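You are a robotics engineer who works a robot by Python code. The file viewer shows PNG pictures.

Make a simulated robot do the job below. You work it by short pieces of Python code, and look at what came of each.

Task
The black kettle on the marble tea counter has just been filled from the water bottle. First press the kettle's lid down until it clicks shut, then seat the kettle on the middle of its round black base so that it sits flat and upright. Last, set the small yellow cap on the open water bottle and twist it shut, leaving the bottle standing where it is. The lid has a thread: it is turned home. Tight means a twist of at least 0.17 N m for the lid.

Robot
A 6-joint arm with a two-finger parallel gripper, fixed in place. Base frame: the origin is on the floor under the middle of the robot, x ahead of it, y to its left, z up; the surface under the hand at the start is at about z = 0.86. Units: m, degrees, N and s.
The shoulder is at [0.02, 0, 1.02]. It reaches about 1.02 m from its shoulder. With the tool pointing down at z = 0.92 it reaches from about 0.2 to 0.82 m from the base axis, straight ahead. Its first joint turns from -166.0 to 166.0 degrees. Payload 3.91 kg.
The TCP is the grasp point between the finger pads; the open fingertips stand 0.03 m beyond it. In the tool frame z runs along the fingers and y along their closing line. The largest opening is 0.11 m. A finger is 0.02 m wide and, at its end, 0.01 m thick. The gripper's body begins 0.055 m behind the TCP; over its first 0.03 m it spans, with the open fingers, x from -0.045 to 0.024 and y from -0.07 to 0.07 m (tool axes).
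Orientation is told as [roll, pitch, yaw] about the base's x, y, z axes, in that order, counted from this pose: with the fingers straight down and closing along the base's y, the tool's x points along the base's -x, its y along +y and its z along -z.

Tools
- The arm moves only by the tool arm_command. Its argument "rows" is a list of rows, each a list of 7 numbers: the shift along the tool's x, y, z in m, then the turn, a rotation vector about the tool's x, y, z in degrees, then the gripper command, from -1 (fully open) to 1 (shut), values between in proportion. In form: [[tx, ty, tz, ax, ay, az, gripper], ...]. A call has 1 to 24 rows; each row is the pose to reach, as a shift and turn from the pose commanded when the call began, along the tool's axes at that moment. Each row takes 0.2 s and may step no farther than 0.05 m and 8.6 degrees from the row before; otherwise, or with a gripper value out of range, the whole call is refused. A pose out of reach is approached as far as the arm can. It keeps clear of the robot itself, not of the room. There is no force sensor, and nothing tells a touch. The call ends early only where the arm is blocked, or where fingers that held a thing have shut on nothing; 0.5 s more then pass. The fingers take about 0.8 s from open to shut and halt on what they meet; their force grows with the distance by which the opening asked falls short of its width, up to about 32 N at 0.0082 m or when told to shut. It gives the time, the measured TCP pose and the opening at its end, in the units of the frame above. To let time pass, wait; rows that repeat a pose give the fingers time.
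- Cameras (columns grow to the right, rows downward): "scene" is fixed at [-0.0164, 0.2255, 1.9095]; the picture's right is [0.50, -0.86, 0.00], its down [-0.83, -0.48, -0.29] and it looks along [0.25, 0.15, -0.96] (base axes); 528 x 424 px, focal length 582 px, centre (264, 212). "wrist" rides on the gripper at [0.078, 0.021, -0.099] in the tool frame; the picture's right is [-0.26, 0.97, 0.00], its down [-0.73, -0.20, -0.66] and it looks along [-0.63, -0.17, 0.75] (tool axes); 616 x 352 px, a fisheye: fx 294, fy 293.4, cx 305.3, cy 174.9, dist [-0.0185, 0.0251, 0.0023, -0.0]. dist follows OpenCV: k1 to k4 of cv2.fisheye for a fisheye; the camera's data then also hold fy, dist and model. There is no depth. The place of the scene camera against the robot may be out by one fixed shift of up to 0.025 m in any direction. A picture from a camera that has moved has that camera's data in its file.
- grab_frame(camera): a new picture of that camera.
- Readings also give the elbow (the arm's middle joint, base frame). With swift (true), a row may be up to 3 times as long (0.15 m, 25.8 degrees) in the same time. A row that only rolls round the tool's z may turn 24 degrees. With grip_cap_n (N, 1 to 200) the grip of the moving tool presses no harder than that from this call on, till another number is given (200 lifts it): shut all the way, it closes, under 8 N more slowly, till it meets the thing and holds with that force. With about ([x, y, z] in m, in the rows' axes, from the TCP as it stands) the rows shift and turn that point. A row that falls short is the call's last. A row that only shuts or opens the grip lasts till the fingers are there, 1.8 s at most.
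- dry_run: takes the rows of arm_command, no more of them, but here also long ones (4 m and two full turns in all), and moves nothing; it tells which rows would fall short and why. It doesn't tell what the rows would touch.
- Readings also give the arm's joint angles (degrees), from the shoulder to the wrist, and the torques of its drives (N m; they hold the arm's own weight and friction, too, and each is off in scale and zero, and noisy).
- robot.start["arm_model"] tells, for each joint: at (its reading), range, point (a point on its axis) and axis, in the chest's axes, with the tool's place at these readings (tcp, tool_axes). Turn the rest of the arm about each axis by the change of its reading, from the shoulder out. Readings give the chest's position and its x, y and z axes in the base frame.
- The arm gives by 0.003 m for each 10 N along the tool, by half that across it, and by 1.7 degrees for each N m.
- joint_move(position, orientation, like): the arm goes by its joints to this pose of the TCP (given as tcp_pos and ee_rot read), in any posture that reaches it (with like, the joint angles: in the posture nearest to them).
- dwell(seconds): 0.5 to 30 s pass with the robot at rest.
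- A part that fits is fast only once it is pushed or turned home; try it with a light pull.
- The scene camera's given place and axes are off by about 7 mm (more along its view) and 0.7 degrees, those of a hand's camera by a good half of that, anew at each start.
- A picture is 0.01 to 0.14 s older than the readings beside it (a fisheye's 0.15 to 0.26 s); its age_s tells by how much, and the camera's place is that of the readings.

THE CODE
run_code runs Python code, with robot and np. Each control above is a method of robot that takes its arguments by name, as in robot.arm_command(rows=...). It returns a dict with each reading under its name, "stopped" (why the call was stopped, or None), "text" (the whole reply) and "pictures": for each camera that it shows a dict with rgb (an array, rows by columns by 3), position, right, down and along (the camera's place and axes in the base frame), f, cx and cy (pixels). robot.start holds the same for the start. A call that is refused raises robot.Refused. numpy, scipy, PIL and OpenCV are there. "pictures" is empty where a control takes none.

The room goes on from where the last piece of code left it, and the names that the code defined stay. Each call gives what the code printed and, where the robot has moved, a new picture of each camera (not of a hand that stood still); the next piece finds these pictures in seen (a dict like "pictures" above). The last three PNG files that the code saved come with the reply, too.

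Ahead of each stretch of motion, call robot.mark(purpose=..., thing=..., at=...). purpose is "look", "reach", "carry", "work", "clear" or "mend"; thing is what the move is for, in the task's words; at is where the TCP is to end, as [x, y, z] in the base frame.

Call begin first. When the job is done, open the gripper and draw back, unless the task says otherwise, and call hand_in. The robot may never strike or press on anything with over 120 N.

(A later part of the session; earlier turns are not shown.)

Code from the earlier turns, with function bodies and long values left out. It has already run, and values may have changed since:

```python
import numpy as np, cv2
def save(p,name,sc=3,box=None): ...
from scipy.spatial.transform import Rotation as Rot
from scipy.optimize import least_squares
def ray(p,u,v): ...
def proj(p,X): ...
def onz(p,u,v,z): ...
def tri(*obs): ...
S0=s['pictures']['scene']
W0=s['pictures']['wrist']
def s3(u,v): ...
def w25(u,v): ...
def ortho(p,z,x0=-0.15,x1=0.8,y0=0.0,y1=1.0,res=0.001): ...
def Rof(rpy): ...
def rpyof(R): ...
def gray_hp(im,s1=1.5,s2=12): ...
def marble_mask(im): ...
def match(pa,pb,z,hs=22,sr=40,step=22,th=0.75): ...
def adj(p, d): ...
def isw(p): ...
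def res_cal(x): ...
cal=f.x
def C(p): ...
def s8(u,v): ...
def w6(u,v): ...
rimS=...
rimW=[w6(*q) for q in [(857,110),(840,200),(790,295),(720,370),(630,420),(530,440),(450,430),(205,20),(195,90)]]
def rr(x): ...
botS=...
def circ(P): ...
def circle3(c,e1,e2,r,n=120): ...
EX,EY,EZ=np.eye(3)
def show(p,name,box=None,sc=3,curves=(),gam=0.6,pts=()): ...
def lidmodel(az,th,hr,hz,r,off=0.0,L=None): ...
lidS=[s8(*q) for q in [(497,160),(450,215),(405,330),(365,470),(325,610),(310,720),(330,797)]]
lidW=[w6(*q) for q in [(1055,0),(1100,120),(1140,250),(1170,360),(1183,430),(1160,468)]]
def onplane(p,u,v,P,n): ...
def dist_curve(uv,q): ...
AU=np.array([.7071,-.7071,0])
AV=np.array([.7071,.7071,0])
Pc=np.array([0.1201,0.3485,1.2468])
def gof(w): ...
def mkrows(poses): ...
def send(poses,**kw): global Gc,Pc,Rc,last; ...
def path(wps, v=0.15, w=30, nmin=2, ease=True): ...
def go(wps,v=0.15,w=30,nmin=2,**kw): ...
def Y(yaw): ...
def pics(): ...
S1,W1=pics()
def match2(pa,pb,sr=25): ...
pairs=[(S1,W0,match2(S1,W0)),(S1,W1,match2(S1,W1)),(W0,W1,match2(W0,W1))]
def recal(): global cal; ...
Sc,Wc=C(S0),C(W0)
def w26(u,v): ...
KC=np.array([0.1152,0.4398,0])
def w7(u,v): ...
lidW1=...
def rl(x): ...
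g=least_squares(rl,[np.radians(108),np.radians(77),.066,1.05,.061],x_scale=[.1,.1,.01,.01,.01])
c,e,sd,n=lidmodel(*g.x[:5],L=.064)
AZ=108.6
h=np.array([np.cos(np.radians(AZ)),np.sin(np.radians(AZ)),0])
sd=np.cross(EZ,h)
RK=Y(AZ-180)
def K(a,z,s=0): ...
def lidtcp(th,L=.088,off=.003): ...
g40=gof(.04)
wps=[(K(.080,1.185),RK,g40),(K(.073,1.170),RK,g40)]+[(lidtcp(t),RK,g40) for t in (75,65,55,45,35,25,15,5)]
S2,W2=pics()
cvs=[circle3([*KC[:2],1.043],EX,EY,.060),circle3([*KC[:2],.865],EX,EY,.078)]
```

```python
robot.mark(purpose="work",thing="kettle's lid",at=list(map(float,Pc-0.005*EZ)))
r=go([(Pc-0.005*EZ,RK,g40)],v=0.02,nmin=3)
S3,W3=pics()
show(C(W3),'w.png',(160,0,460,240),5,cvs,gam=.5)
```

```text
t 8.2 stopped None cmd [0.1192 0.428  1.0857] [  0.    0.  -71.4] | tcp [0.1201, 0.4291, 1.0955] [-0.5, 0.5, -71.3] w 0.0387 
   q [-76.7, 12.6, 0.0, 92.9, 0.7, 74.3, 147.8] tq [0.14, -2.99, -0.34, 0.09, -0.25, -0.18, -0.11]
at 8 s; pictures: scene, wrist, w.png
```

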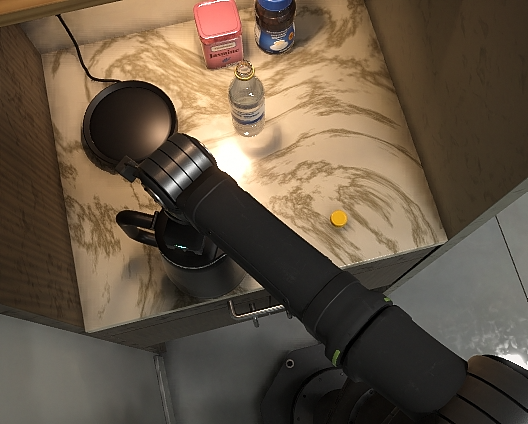

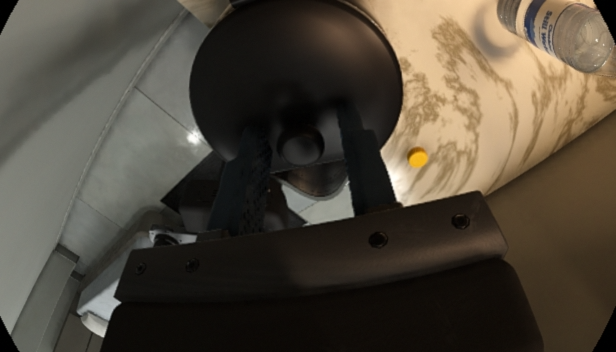

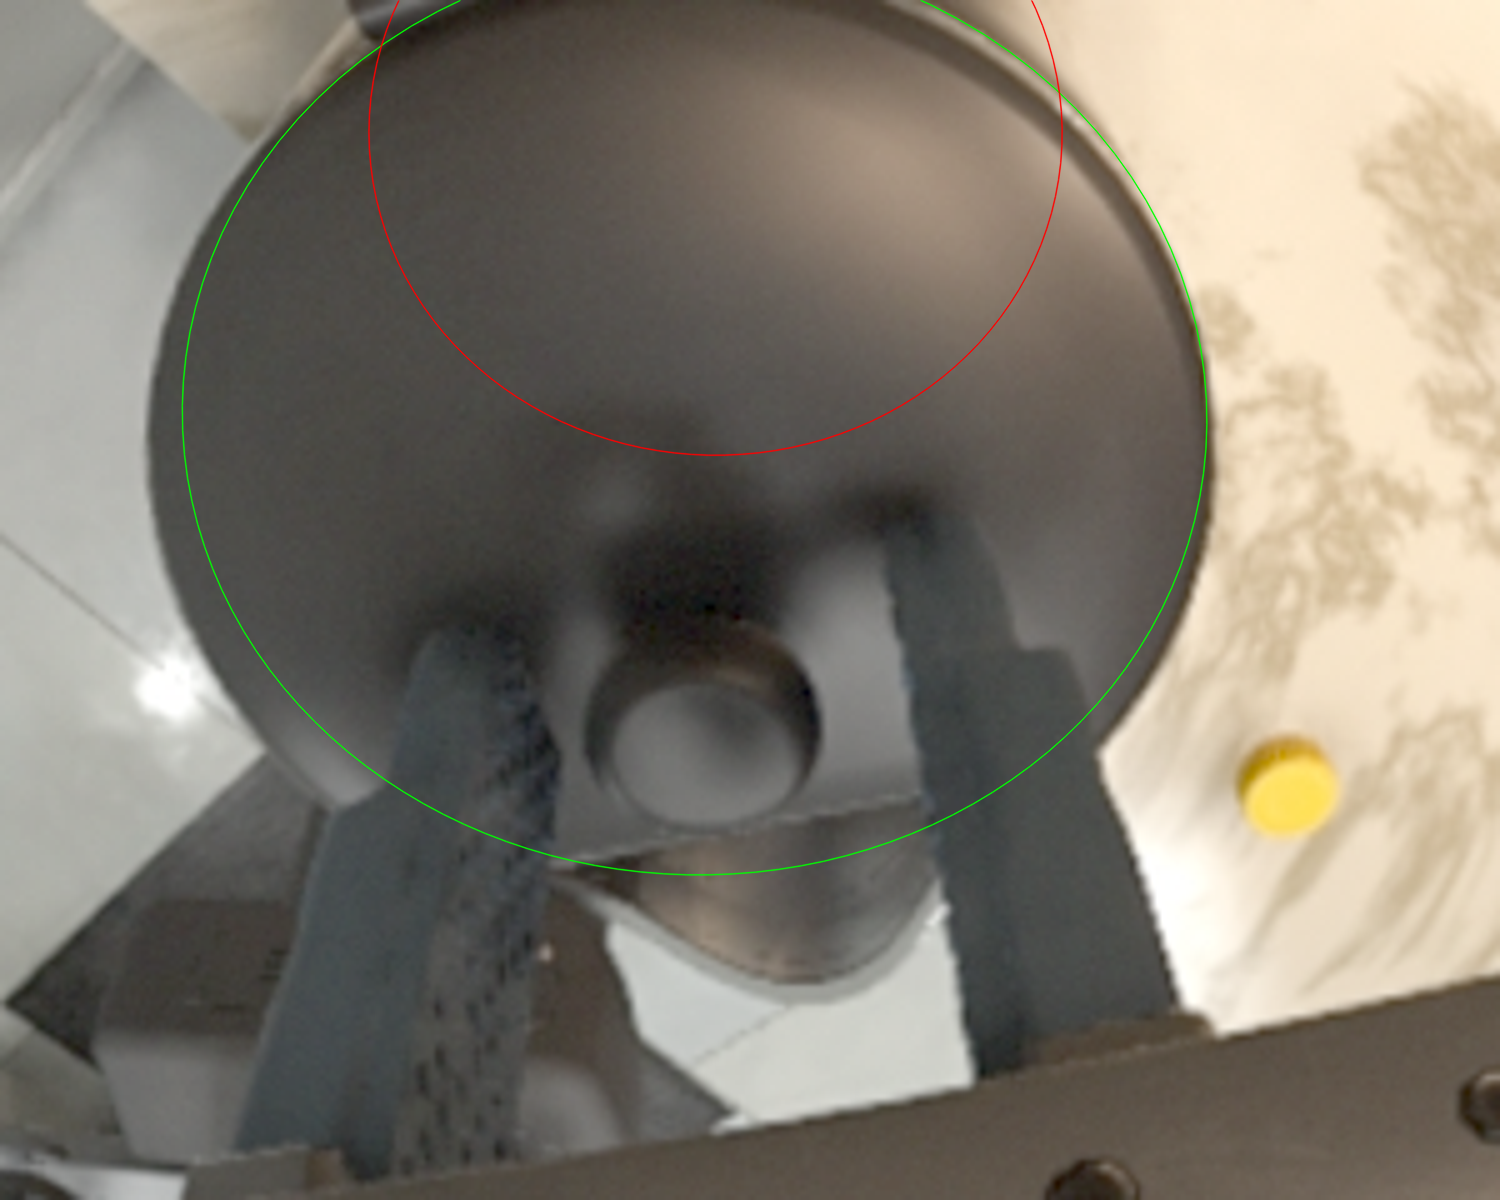

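```python
for n_,uv in dict(FL=(258,995),FR=(1343,722),BL=(124,163),BR=(1092,0),B2=(580,55)).items():
    X=onz(Sc,*s3(*uv),cal[12]);print(n_,X,X@AU,X@AV)
print('kettle u,v',KC@AU,KC@AV)
for a in (.12,.125,.13):
    print(a,[round((K(a,1.0)+RK@np.array(q))@AU,4) for q in [(0.093,0.037,-.118),(0.104,0.014,-.118),(.024,-.07,-.06)]])
def s6(u,v): return (90+(u+.5)/6-.5,150+(v+.5)/6-.5)
for q in [(385,420),(370,428),(300,415),(240,405),(200,410),(185,425),(215,465),(260,505),(320,525),(390,540)]:
    X=onplane(C(S2),*s6(*q),KC,sd);print(q,(X-KC)@h,X[2])
show(C(S2),'s.png',(110,200,165,255),18,[],gam=.55)
```

```text
FL [-0.1113  0.5518  0.8568] -0.4688652005313159 0.31143794170410943
FR [0.3639 0.0765 0.8568] 0.20320414659094554 0.3114361936026697
BL [0.2944 0.9577 0.8568] -0.46901401968530576 0.885347027424432
BR [0.7402 0.4518 0.8568] 0.20388773353490036 0.8428569679058291
B2 [0.5229 0.7355 0.8568] -0.15031451599168055 0.8897710619433833
kettle u,v -0.22952466000000002 0.39244049999999997
0.12 [np.float64(-0.4039), np.float64(-0.4239), np.float64(-0.3896)]
0.125 [np.float64(-0.4083), np.float64(-0.4284), np.float64(-0.3941)]
0.13 [np.float64(-0.4128), np.float64(-0.4329), np.float64(-0.3986)]
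(385, 420) 0.06225030246550632 1.0539213976332213
(370, 428) 0.06880938171261947 1.041306187006703
(300, 415) 0.08790626749670193 1.0393278899091707
(240, 405) 0.10471405953592844 1.0362932745132734
(200, 410) 0.11957263966660878 1.0204095548397918
(185, 425) 0.12955428072651579 0.9980067688135261
(215, 465) 0.13239773445817607 0.9535407520534473
(260, 505) 0.129750252152511 0.9096415828755106
(320, 525) 0.11389001750944774 0.8986357926105717
(390, 540) 0.09240078220627986 0.8984563757511865
at 8 s; pictures: s.png
```

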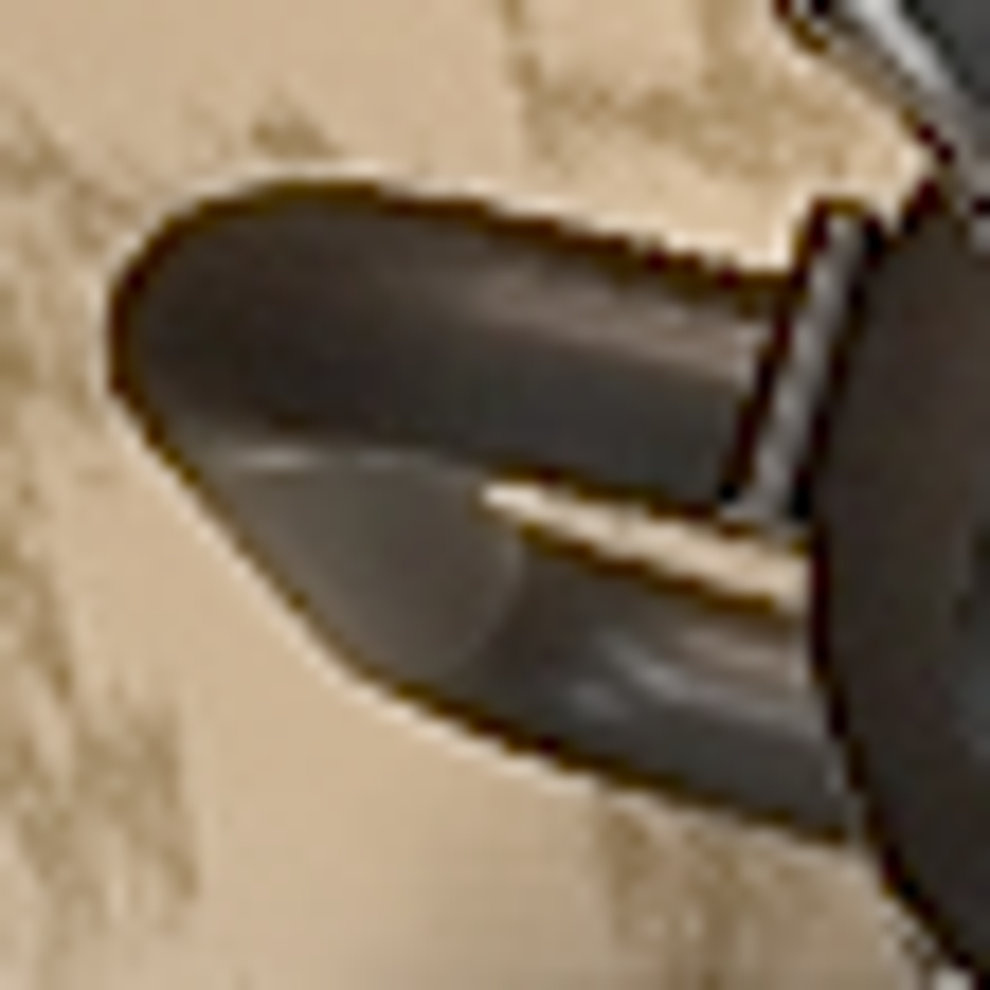

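```python
g55=gof(.055)
robot.mark(purpose="reach",thing="kettle",at=list(map(float,K(.127,1.095))))
r=go([(K(-.008,1.115),RK,g40),(K(.05,1.122),RK,g55),(K(.127,1.095),RK,g55)],v=0.11)
S4,W4=pics()
bar=np.array([K(.06,1.03),K(.10,1.028),K(.12,1.015),K(.127,.995),K(.127,.92),K(.11,.9),K(.075,.9)])
show(C(S4),'s.png',(60,110,280,310),5,cvs+[bar]);show(C(W4),'w.png',(160,0,460,240),5,cvs+[bar],gam=.5)
```

```text
t 10.7 stopped None cmd [0.0747 0.5602 1.095 ] [  0.    0.  -71.4] | tcp [0.0757, 0.5615, 1.0943] [0.0, -0.2, -71.4] w 0.0541 
   q [-84.4, 28.8, 0.0, 71.8, -0.1, 79.6, 155.7] tq [0.24, -21.2, -0.47, -10.33, 0.13, -0.12, -0.05]
at 11 s; pictures: scene, wrist, s.png, w.png
```

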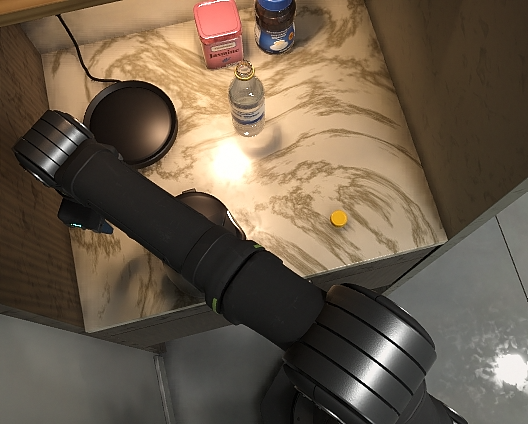

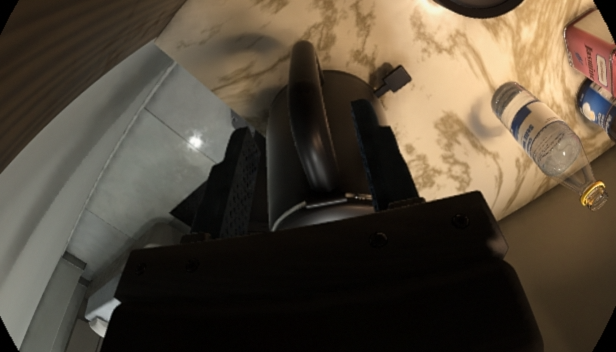

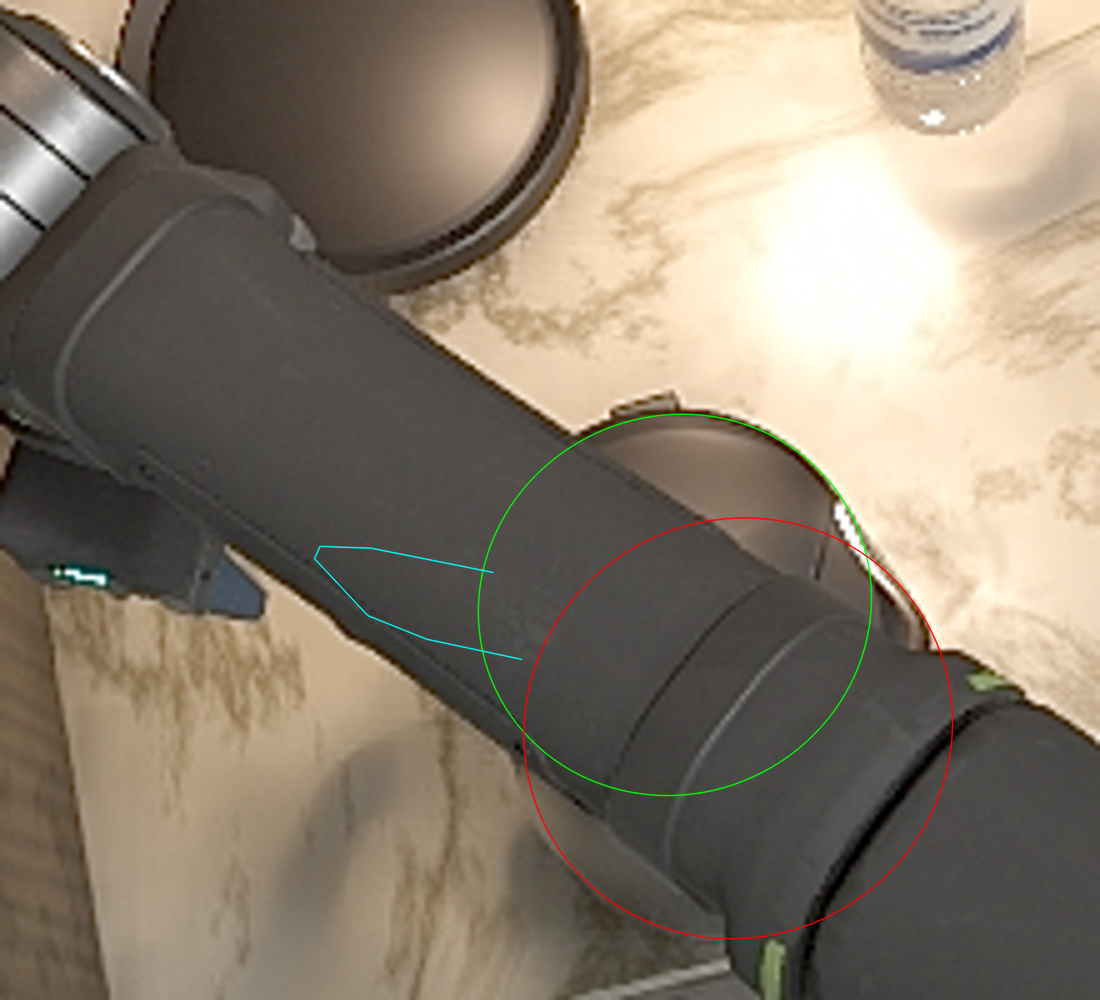

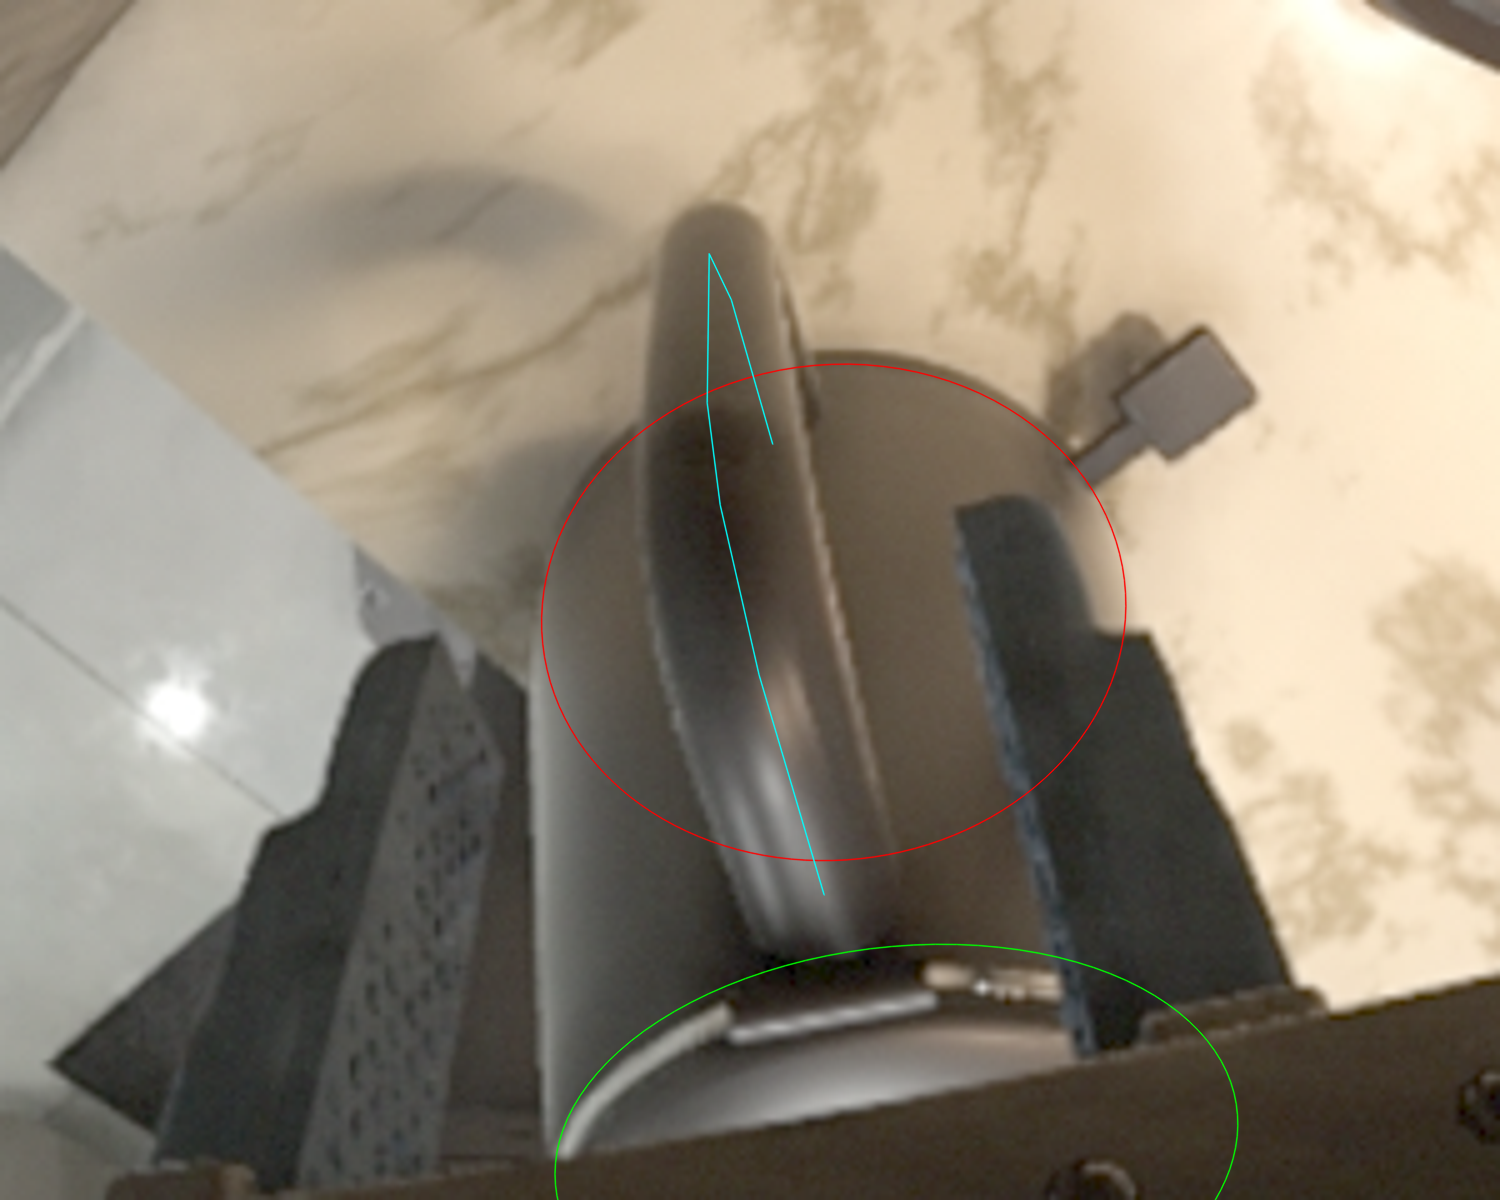

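```python
def rays(p,uv):
    uv=np.atleast_2d(uv)
    if isw(p):
        xd=(uv[:,0]-p['cx'])/p['f']; yd=(uv[:,1]-p['cy'])/p['fy'];td=np.hypot(xd,yd);th=td.copy();k=p['dist']
        for _ in range(6):
            th-=(th*(1+k[0]*th**2+k[1]*th**4+k[2]*th**6)-td)/(1+3*k[0]*th**2+5*k[1]*th**4+7*k[2]*th**6)
        d=np.c_[np.sin(th)*xd/td,np.sin(th)*yd/td,np.cos(th)]
    else: d=np.c_[(uv[:,0]-p['cx'])/p['f'],(uv[:,1]-p['cy'])/p['f'],np.ones(len(uv))]
    w=d@np.array([p['right'],p['down'],p['along']]);return np.array(p['position']),w/np.linalg.norm(w,axis=1)[:,None]
def onzs(p,uv,z):
    o,d=rays(p,uv);return o+d*((z-o[2])/d[:,2])[:,None]
WL=[W0,W1,W2,W4];own={}
tracks=[[(S1,*s3(1016,654)),(W0,*w25(719,291)),(W1,*w26(1035,391))]]
def C(p,x=None,ow=None):
    x=cal if x is None else x; ow=own if ow is None else ow
    return adj(p,x[6:12]+ow.get(id(p),0)) if isw(p) else adj(p,x[:6])
extra=[]
def recal():
    global cal,own
    def rs(x):
        ow={id(p):x[13+6*i:19+6*i] for i,p in enumerate(WL)}
        r=[x[:3]/0.012,x[3:6]/np.radians(0.6),x[6:9]/0.003,x[9:12]/np.radians(0.3),[(x[12]-0.86)/0.008],(x[13:].reshape(-1,6)/np.r_[[.0005]*3,[np.radians(.08)]*3]).ravel()]
        cc={}
        def CC(p):
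            if id(p) not in cc: cc[id(p)]=C(p,x,ow)
            return cc[id(p)]
        for pa,pb,mm in pairs:
            if len(mm): r.append(((proj(CC(pb),onzs(CC(pa),mm[:,:2],x[12]))-mm[:,2:4])/0.5).ravel())
        for fn in extra: r.append(fn(CC,x))
        return np.concatenate(r)
    x0=np.r_[cal[:13],np.concatenate([own.get(id(p),np.zeros(6)) for p in WL])]
    f=least_squares(rs,x0,loss='soft_l1',x_scale=0.01);cal=f.x[:13];own={id(p):f.x[13+6*i:19+6*i] for i,p in enumerate(WL)}
    sg=np.sqrt(np.diag(np.linalg.inv(f.jac.T@f.jac)))
    print(cal, np.degrees(cal[3:6]),np.degrees(cal[9:12]),np.std(f.fun[len(x0):]),'\nsigma',sg[:13])
pairs+=[(S1,W2,match2(S1,W2)),(S2,W4,match2(S2,W4)),(W1,W4,match2(W1,W4)),(W0,W2,match2(W0,W2)),(W1,W2,match2(W1,W2))]
print([len(a[2]) for a in pairs]);recal()
def w5(u,v): return (160+(u+.5)/5-.5,(v+.5)/5-.5)
rimW4=[w5(*q) for q in [(558,1150),(590,1095),(650,1045),(720,1008),(930,965),(1000,965),(1055,972)]]
rimW2=[w5(*q) for q in [(960,5),(1050,75),(1120,160),(345,45),(290,100)]]
def rr(x):
    return np.concatenate([np.linalg.norm(onzs(C(P),np.array(L),x[2])[:,:2]-x[:2],axis=1)-x[3] for P,L in((S0,rimS),(W0,rimW),(W4,rimW4),(W2,rimW2))])*1000
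g=least_squares(rr,[.11,.44,1.03,.065]);print('rim',g.x,g.fun)
botW4=[w5(*q) for q in [(830,350),(900,355),(980,385),(1050,435),(620,440),(575,495)]]
print('bottom',circ(np.r_[onzs(C(S0),np.array(botS),cal[12]+.004),onzs(C(W4),np.array(botW4),cal[12]+.004)]))
print('spout',tri((C(W0),*w25(808,145)),(C(W1),*w26(862,447)),(C(W2),*w5(820,1000))))
```

```text
[60, 42, 46, 49, 19, 32, 50, 39]
[-0.0013  0.0038  0.0053 -0.0084 -0.014  -0.0071  0.0015 -0.0014 -0.0042
 -0.0084 -0.003   0.0075  0.8556] [-0.4841 -0.8041 -0.405 ] [-0.4806 -0.1704  0.4302] 1.1884892277575863 
sigma [0.0043 0.0039 0.0056 0.0035 0.004  0.0058 0.0013 0.0027 0.0033 0.0018
 0.004  0.0046 0.0043]
rim [0.1144 0.4405 1.0478 0.0596] [-0.0117  0.2018 -0.2251 -1.9524 -0.9522 -1.4219  0.1407  0.6085  0.7133
  0.7225  1.0353 -0.0145 -0.9778 -0.5791 -0.1474  0.1742 -0.4391 -0.393
 -1.0673  0.4493  0.1603 -0.4128 -0.5849 -0.7799 -0.217   0.141   1.6578
  1.1492  0.6069  1.4562  0.9589]
bottom (array([0.1146, 0.4394, 0.0784]), np.float64(0.0013084179063976992))
spout (array([0.1368, 0.3649, 1.0536]), [0.0011, 0.0018, 0.0008])
at 11 s; pictures: none, as the robot has not moved
```

```python
def prune(th=1.0):
    global pairs
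    out=[]
    for pa,pb,mm in pairs:
        if not len(mm): continue
        e_=np.linalg.norm(proj(C(pb),onzs(C(pa),mm[:,:2],cal[12]))-mm[:,2:4],axis=1);out.append((pa,pb,mm[e_<th]))
    pairs=out;print([len(a[2]) for a in pairs])
prune();recal()
g=least_squares(rr,[.11,.44,1.03,.065]);print('rim',g.x)
print('bottom',circ(np.r_[onzs(C(S0),np.array(botS),cal[12]+.004),onzs(C(W4),np.array(botW4),cal[12]+.004)]))
KC=np.array([0.1145,0.440,0])
def s18(u,v): return (110+(u+.5)/18-.5,200+(v+.5)/18-.5)
silS=[s18(*q) for q in [(750,268),(600,228),(450,195),(310,178),(190,210),(125,280),(108,350),(160,450),(250,565),(350,675),(470,735),(620,790),(780,832),(700,515),(550,480),(350,455),(620,560),(760,600),(520,570)]]
silW4=[w5(*q) for q in [(715,201),(672,222),(760,225),(655,290),(645,400),(640,520),(655,640),(690,770),(740,900),(775,290),(797,400),(825,550),(855,690),(885,820)]]
silW1=[w7(*q) for q in [(407,50),(420,150),(445,260),(490,390),(570,50),(600,160),(630,280),(660,410)]]
def hline(x):
    az,s0,zt,zb,at,ab,r1,r2,rad=x
    hh=np.array([np.cos(az),np.sin(az),0]);ss=np.cross(EZ,hh)
    t=np.linspace(0,np.pi/2,40)
    P=np.r_[np.c_[np.linspace(.055,at-r1,60),np.full(60,zt)],np.c_[at-r1+r1*np.sin(t),zt-r1+r1*np.cos(t)],np.c_[np.linspace(at,ab,80),np.linspace(zt-r1,zb+r2,80)],np.c_[ab-r2+r2*np.cos(t),zb+r2-r2*np.sin(t)],np.c_[np.linspace(ab-r2,.07,50),np.full(50,zb)]]
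    return KC+s0*ss+np.outer(P[:,0],hh)+np.outer(P[:,1],EZ)
sils=[(S2,silS[:15]+silS[16:18]),(W4,silW4),(W1,silW1)]
def rh(x):
    L=hline(x);r=[]
    for P,uv in sils:
        o,d=rays(C(P),np.array(uv));V=L-o
        r.append(np.linalg.norm(np.cross(V[None],d[:,None]),axis=2).min(1)-x[8])
    return np.r_[np.concatenate(r)*1000,x[1]/.002,(x[6]-.03)/.02,(x[7]-.03)/.02]
g=least_squares(rh,[np.radians(108.6),0,1.028,.9,.127,.127,.03,.03,.012],x_scale=.01);print(np.degrees(g.x[0]),g.x,g.fun.round(1));print(np.sqrt(np.diag(np.linalg.inv(g.jac.T@g.jac)))*.6)
hx=g.x
show(C(S2),'s.png',(110,200,165,255),14,[hline(hx)],gam=.55)
show(C(S0),'b.png',(72,70,192,185),10,[],gam=.55)
```

```text
[59, 42, 46, 49, 19, 28, 48, 39]
[-0.0008  0.0038  0.0066 -0.0083 -0.0147 -0.0077  0.0016 -0.0013 -0.0039
 -0.0082 -0.0022  0.007   0.8561] [-0.4757 -0.8443 -0.4419] [-0.4705 -0.1269  0.4033] 0.2703310922697825 
sigma [0.0042 0.0039 0.0055 0.0036 0.004  0.0055 0.0013 0.0026 0.0032 0.0018
 0.0038 0.0044 0.0042]
rim [0.1146 0.4405 1.0478 0.0595]
bottom (array([0.1147, 0.4396, 0.0783]), np.float64(0.001283899437281938))
107.97902114258795 [1.8846 0.0005 1.0372 0.9041 0.1215 0.1259 0.0259 0.0205 0.0107] [ 0.1  0.7  0.8  0.9  0.  -0.3  0.2  0.3  0.5  0.  -0.2  0.7  1.2 -0.1
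 -0.2 -0.4 -1.   0.2 -0.4  0.1 -0.5 -0.1 -0.1  0.3  0.4 -0.1 -1.7 -3.2
  2.2  2.   1.7 -0.8 -0.8  0.  -0.3 -3.  -3.5  2.7  1.6  0.3 -0.2 -0.5]
[0.0055 0.0005 0.001  0.0018 0.0009 0.0009 0.0034 0.0044 0.0001]
at 11 s; pictures: s.png, b.png
```

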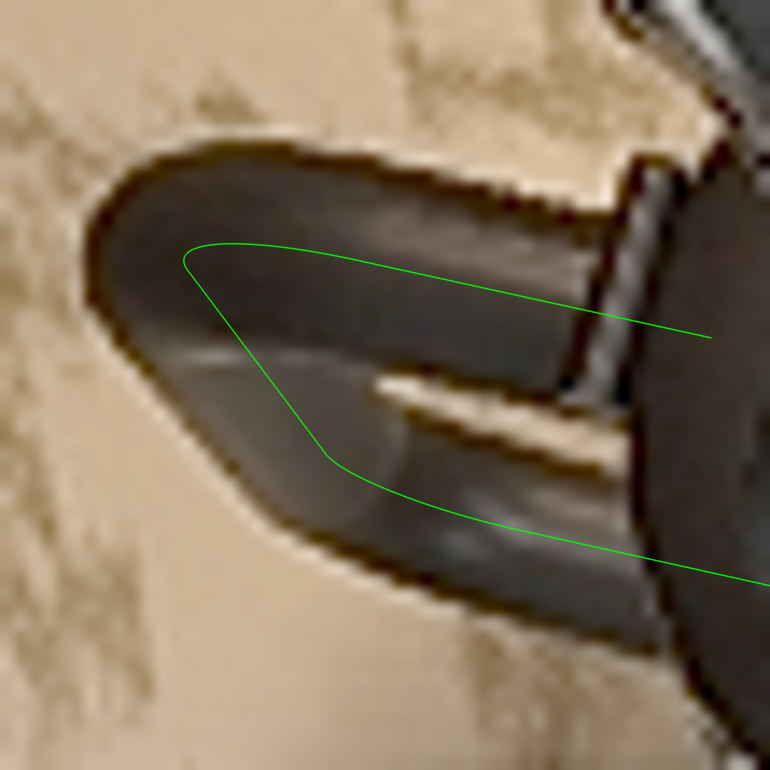

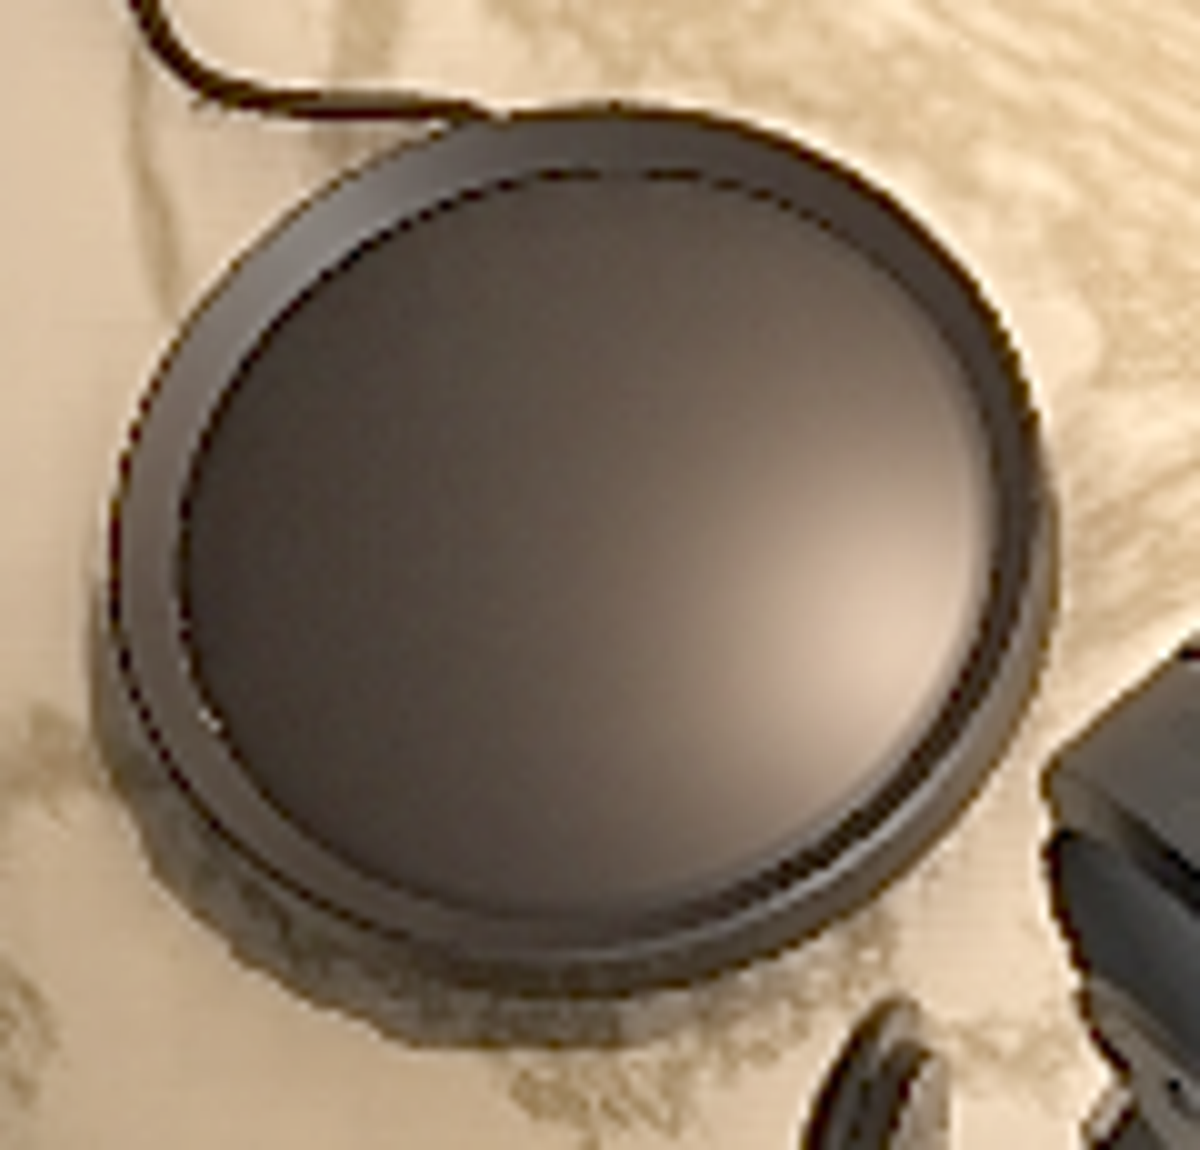

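```python
def b10(u,v): return (72+(u+.5)/10-.5,70+(v+.5)/10-.5)
flS=[b10(*q) for q in [(570,175),(680,178),(440,210),(340,272),(260,350),(205,450),(183,570),(205,705),(270,805),(380,885),(560,918),(780,865),(900,760),(975,620),(990,500),(950,350),(860,245)]]
flW=[w6(*q) for q in [(1260,108),(1340,150),(1395,230),(1408,320),(1385,420),(1320,505),(1230,558),(1150,560),(1075,515),(1022,420)]]
otS=[b10(*q) for q in [(620,100),(780,132),(900,210),(990,315),(1040,440),(400,145),(260,240),(155,380),(110,540),(125,690),(200,820),(330,915)]]
otW=[w6(*q) for q in [(1290,88),(1370,135),(1425,215),(1445,310),(1425,420),(1340,530),(1260,580),(1180,598),(1100,575),(1030,510)]]
def cfit(obs,x0):
    g=least_squares(lambda x:np.concatenate([np.linalg.norm(onzs(C(P),np.array(L),x[2])[:,:2]-x[:2],axis=1)-x[3] for P,L in obs])*1000,x0,x_scale=.01);return g.x,np.abs(g.fun).max().round(2),np.sqrt(np.diag(np.linalg.inv(g.jac.T@g.jac)))*g.fun.std()
print('floor',cfit([(S0,flS),(W0,flW)],[.25,.7,.87,.08]));print('outer',cfit([(S0,otS),(W0,otW)],[.25,.7,.87,.09]))
print('foot',circ(onzs(C(S0),np.array([b10(*q) for q in [(1060,560),(1035,670),(960,790),(850,900),(700,975),(560,997),(440,980)]]),cal[12])))
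AZ=108.2;h=np.array([np.cos(np.radians(AZ)),np.sin(np.radians(AZ)),0]);sd=np.cross(EZ,h);RK=Y(AZ-180)
BIAS=np.array([.0009,.001,-.0003])  # measured minus commanded
Pg=K(.1205,.998,.0005)-BIAS
robot.mark(purpose="reach",thing="kettle",at=list(map(float,Pg)))
r=go([(Pg+.05*EZ,RK,g55),(Pg,RK,g55)],v=0.08)
S5,W5=pics()
show(C(W5),'w.png',(130,0,490,260),4,[hline(hx)],gam=.5)
```

```text
floor (array([0.2554, 0.7028, 0.8761, 0.0783]), np.float64(1.72), array([0.0005, 0.0007, 0.0013, 0.0002]))
outer (array([0.2574, 0.7068, 0.8769, 0.0897]), np.float64(3.16), array([0.0008, 0.0013, 0.002 , 0.0004]))
foot (array([0.2596, 0.7127, 0.0943]), np.float64(0.0010605792437224232))
t 12.8 stopped None cmd [0.0755 0.5533 0.9983] [  0.    0.  -71.8] | tcp [0.0745, 0.5538, 0.9979] [-0.1, -0.2, -71.9] w 0.0541 
   q [-84.3, 32.7, 0.0, 80.7, -0.1, 66.7, 156.1] tq [0.21, -21.79, -0.38, -9.46, 0.08, -0.11, -0.06]
at 13 s; pictures: scene, wrist, w.png
```

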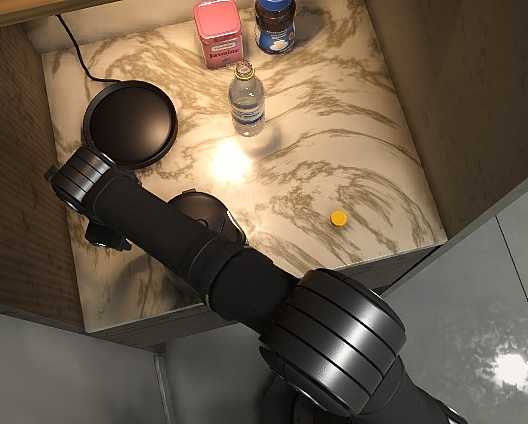

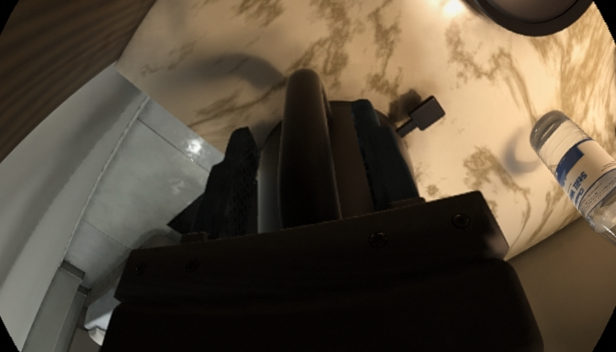

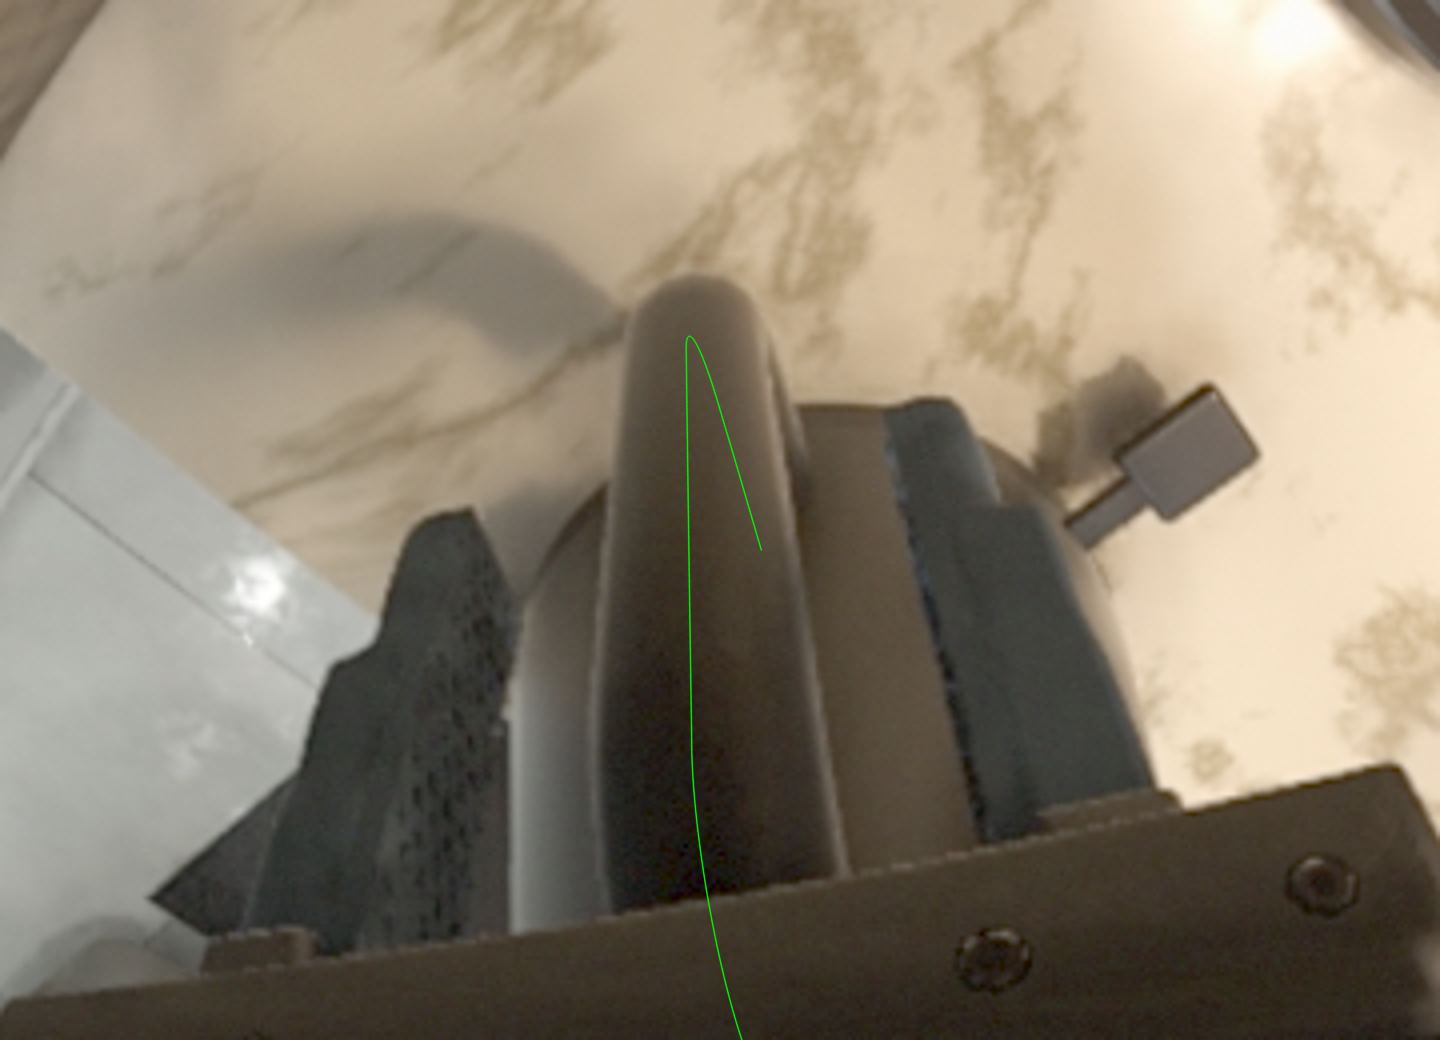

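```python
WL.append(W5);pairs+=[(S2,W5,match2(S2,W5,12)),(W4,W5,match2(W4,W5,12)),(W1,W5,match2(W1,W5,12))];recal();prune();recal()
def w4(u,v): return (130+(u+.5)/4-.5,(v+.5)/4-.5)
silW5=[w4(*q) for q in [(700,274),(645,295),(745,295),(623,350),(610,480),(598,620),(590,720),(597,830),(607,910),(768,350),(792,500),(815,650),(835,780),(850,870)]]
def hline(x,n=1):
    az,s0,zt,zb,at,ab,r1,r2,rad=x[:9]
    t=np.linspace(0,np.pi/2,80)
    return np.r_[np.c_[np.linspace(.055,at-r1,80),np.full(80,zt)],np.c_[at-r1+r1*np.sin(t),zt-r1+r1*np.cos(t)],np.c_[np.linspace(at,ab,160),np.linspace(zt-r1,zb+r2,160)],np.c_[ab-r2+r2*np.cos(t),zb+r2-r2*np.sin(t)],np.c_[np.linspace(ab-r2,.07,80),np.full(80,zb)]]
sils=[(S2,silS[:15]+silS[16:18],480),(W4,silW4,365),(W1,silW1,330),(W5,silW5,365)]
def rh(x):
    P2=hline(x);r=[];hh=np.array([np.cos(x[0]),np.sin(x[0]),0]);ss=np.cross(EZ,hh);M=np.array([hh,EZ,ss*x[8]/x[9]])
    for P,uv,nn in sils:
        o,d=rays(C(P),np.array(uv));o=M@(o-KC-x[1]*ss);d=d@M.T;d/=np.linalg.norm(d,axis=1)[:,None]
        V=np.c_[P2[:nn],np.zeros(nn)]-o
        r.append(np.linalg.norm(np.cross(V[None],d[:,None]),axis=2).min(1)-x[8])
    return np.r_[np.concatenate(r)*1000,x[1]/.002,(x[6]-.03)/.02,(x[7]-.03)/.02]
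g=least_squares(rh,[np.radians(108.6),0,1.028,.9,.127,.127,.03,.03,.010,.012],x_scale=.01);print(np.degrees(g.x[0]),g.x,g.fun.round(1));print(np.sqrt(np.diag(np.linalg.inv(g.jac.T@g.jac)))*.6)
def pose(r): return np.array(r['tcp_pos']),Rof(r['ee_rot'])
def pads(P,R,w):
    return [P+np.array([[.01,sg*w/2,-.04],[.01,sg*w/2,.03],[-.01,sg*w/2,.03],[-.01,sg*w/2,-.04]])@R.T for sg in(1,-1)]
Pm,Rm=pose(last);print((Pm-KC)@h,(Pm-KC)@sd)
show(C(W5),'w.png',(130,0,490,260),4,pads(Pm,Rm,last['width']),gam=.4)
```

```text
[-0.0015  0.0037  0.0062 -0.0084 -0.0138 -0.0067  0.0016 -0.0013 -0.0039
 -0.008  -0.0032  0.0078  0.8557] [-0.4806 -0.788  -0.3847] [-0.4587 -0.181   0.4486] 0.4927493255741064 
sigma [0.0041 0.0038 0.005  0.0034 0.0037 0.0058 0.0013 0.0026 0.0032 0.0016
 0.004  0.0046 0.004 ]
[59, 42, 46, 49, 19, 28, 48, 39, 3, 30, 12]
[-0.0018  0.0037  0.0057 -0.0083 -0.0135 -0.0068  0.0015 -0.0013 -0.0039
 -0.0083 -0.003   0.008   0.8558] [-0.4756 -0.771  -0.3893] [-0.4777 -0.1711  0.457 ] 0.30418264841884896 
sigma [0.0041 0.0038 0.005  0.0034 0.0037 0.0059 0.0013 0.0026 0.0032 0.0016
 0.004  0.0046 0.0041]
107.04120016494853 [1.8682 0.     1.0377 0.8924 0.1325 0.1365 0.0276 0.0333 0.0002 0.0128] [ 0.   0.  -0.  -0.  -0.1  0.1 -0.1 -0.1 -0.   0.   0.  -0.   0.   0.1
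 -0.  -0.  -0.   0.  -0.1 -0.  -0.  -0.   0.  -0.   0.1  0.  -0.  -0.
  0.1  0.1  0.  -0.   0.1  0.   0.1  0.  -0.   0.1  0.  -0.1 -0.1 -0.
 -0.  -0.   0.   0.   0.1 -0.  -0.  -0.   0.1 -0.  -0.   0.  -0.1  0.2]
[0.0178 0.0012 0.0005 0.0011 0.0003 0.0005 0.0005 0.0012 0.0003 0.0121]
0.12060021620399472 0.0024551683342940653
at 13 s; pictures: w.png
```

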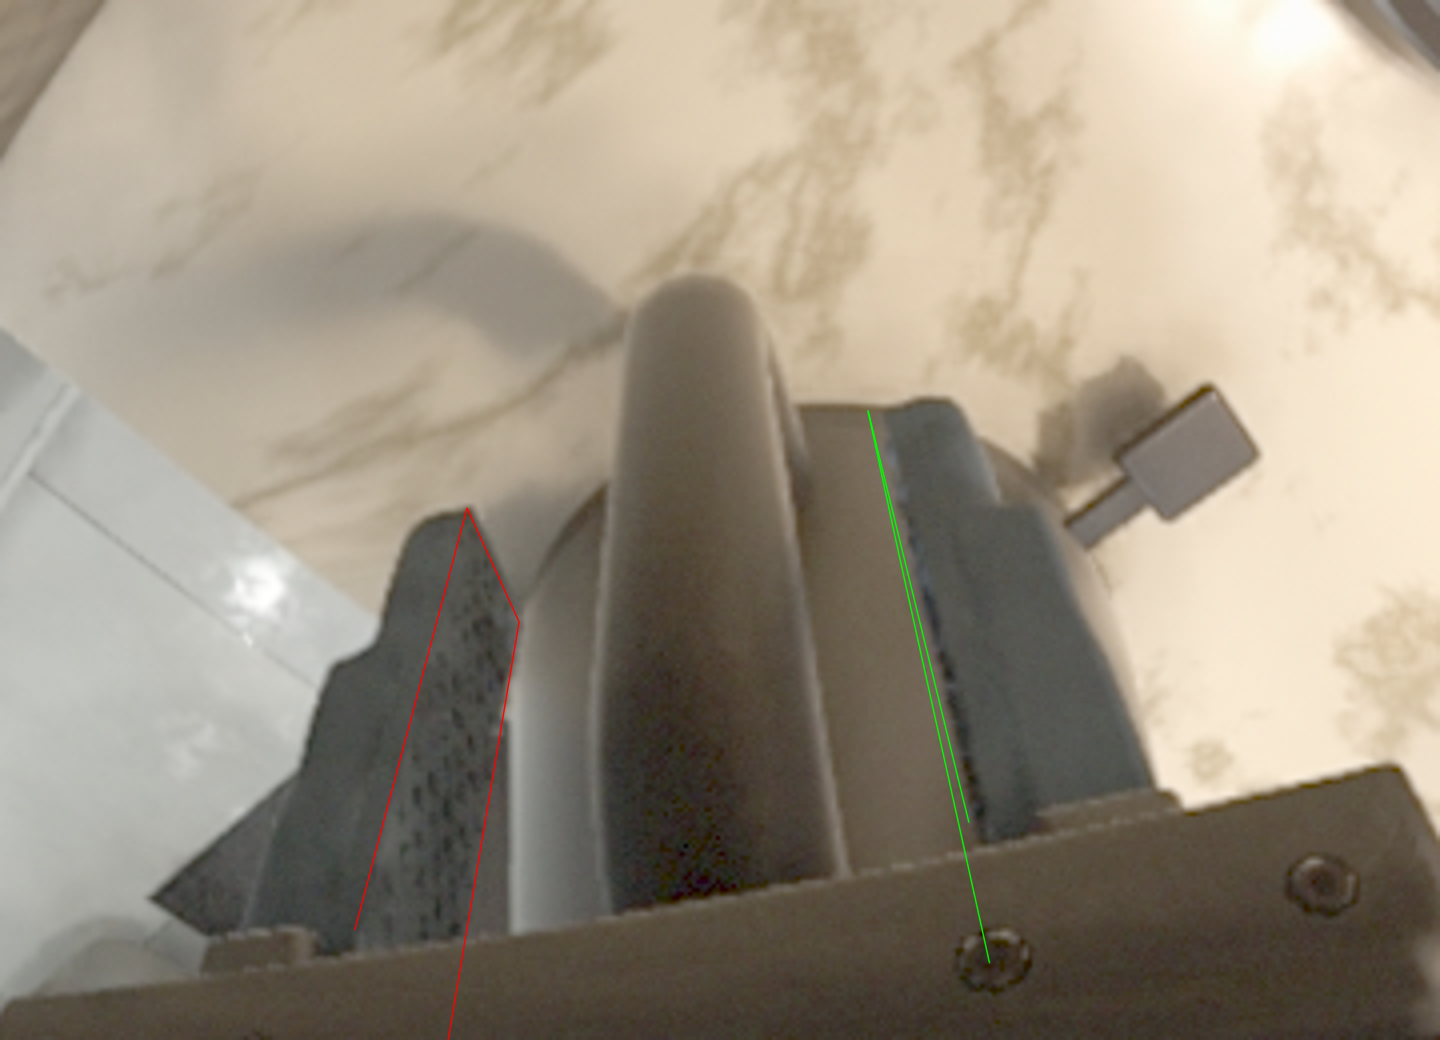

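```python
def rh2(x):
    r=rh(x);r[:-3]*=0.011/x[8];return r
g=least_squares(rh2,[np.radians(108.6),0,1.028,.9,.127,.127,.03,.03,.010,.012],x_scale=.01);print(np.degrees(g.x[0]),g.x,g.fun.round(1));print(np.sqrt(np.diag(np.linalg.inv(g.jac.T@g.jac)))*.5)
hx=g.x
hh=np.array([np.cos(hx[0]),np.sin(hx[0]),0]);print('bar in tool',Rm.T@(KC+hx[1]*np.cross(EZ,hh)+hx[4]*hh+1.0*EZ-Pm))
```

```text
107.87590104357854 [ 1.8828 -0.0003  1.0353  0.8961  0.1234  0.1266  0.0287  0.0303  0.0099
  0.0116] [-0.9 -0.3 -0.2  0.1 -0.2  0.1  0.5 -0.3  0.2 -0.  -0.5 -0.3 -0.1 -0.4
 -0.6 -1.2 -1.   0.4 -0.  -1.4 -0.7 -0.5 -0.1  0.6  0.8  0.3 -1.1  0.1
  0.5  0.3 -0.  -1.  -0.5  0.2 -0.1  1.4  1.6  1.   0.  -0.3  0.3 -1.4
  0.1  0.3  0.2  0.3  0.1  0.3 -1.2  0.2  0.6  0.7  0.6 -0.2 -0.1  0. ]
[0.0045 0.0005 0.0009 0.0018 0.0008 0.0009 0.0024 0.0027 0.0007 0.0001]
bar in tool [ 0.0028  0.0035 -0.0021]
at 13 s; pictures: none, as the robot has not moved
```

```python
Pg=Pc+RK@np.array([.0005,.0018,0])
robot.mark(purpose="reach",thing="kettle",at=list(map(float,Pg)))
r=send([(Pg,RK,gof(.032)),(Pg,RK,1.0)])
S6,W6=pics();grip=pose(last)
def Ty(a): return Rot.from_euler('y',a,degrees=True).as_matrix()
robot.mark(purpose="carry",thing="kettle",at=list(map(float,Pg+.025*EZ)))
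if 0.017<last['width']<0.03:
    r=go([(Pg+.022*EZ,RK@Ty(-2),1.0)],v=0.03)
S7,W7=pics()
show(W6,'w6.png',(130,0,490,260),3,gam=.4);show(W7,'w7.png',(130,0,490,260),3,gam=.4)
```

```text
t 13.7 stopped None cmd [0.077  0.5544 0.9983] [  0.    0.  -71.8] | tcp [0.0765, 0.5556, 0.9982] [-0.1, -0.1, -71.9] w 0.0235 
   q [-84.1, 32.8, 0.0, 80.5, -0.1, 66.8, 155.9] tq [-0.02, -21.44, -0.35, -9.53, 0.07, -0.04, -0.03]
t 15.3 stopped None cmd [0.077  0.5544 1.0203] [  0.   -2.  -71.8] | tcp [0.0757, 0.5554, 1.0205] [0.0, -1.3, -71.9] w 0.0236 
   q [-84.4, 32.0, 0.0, 78.3, -0.5, 70.9, 156.4] tq [0.15, -25.29, -0.48, -13.64, -0.02, 0.22, -0.08]
at 15 s; pictures: scene, wrist, w6.png, w7.png
```

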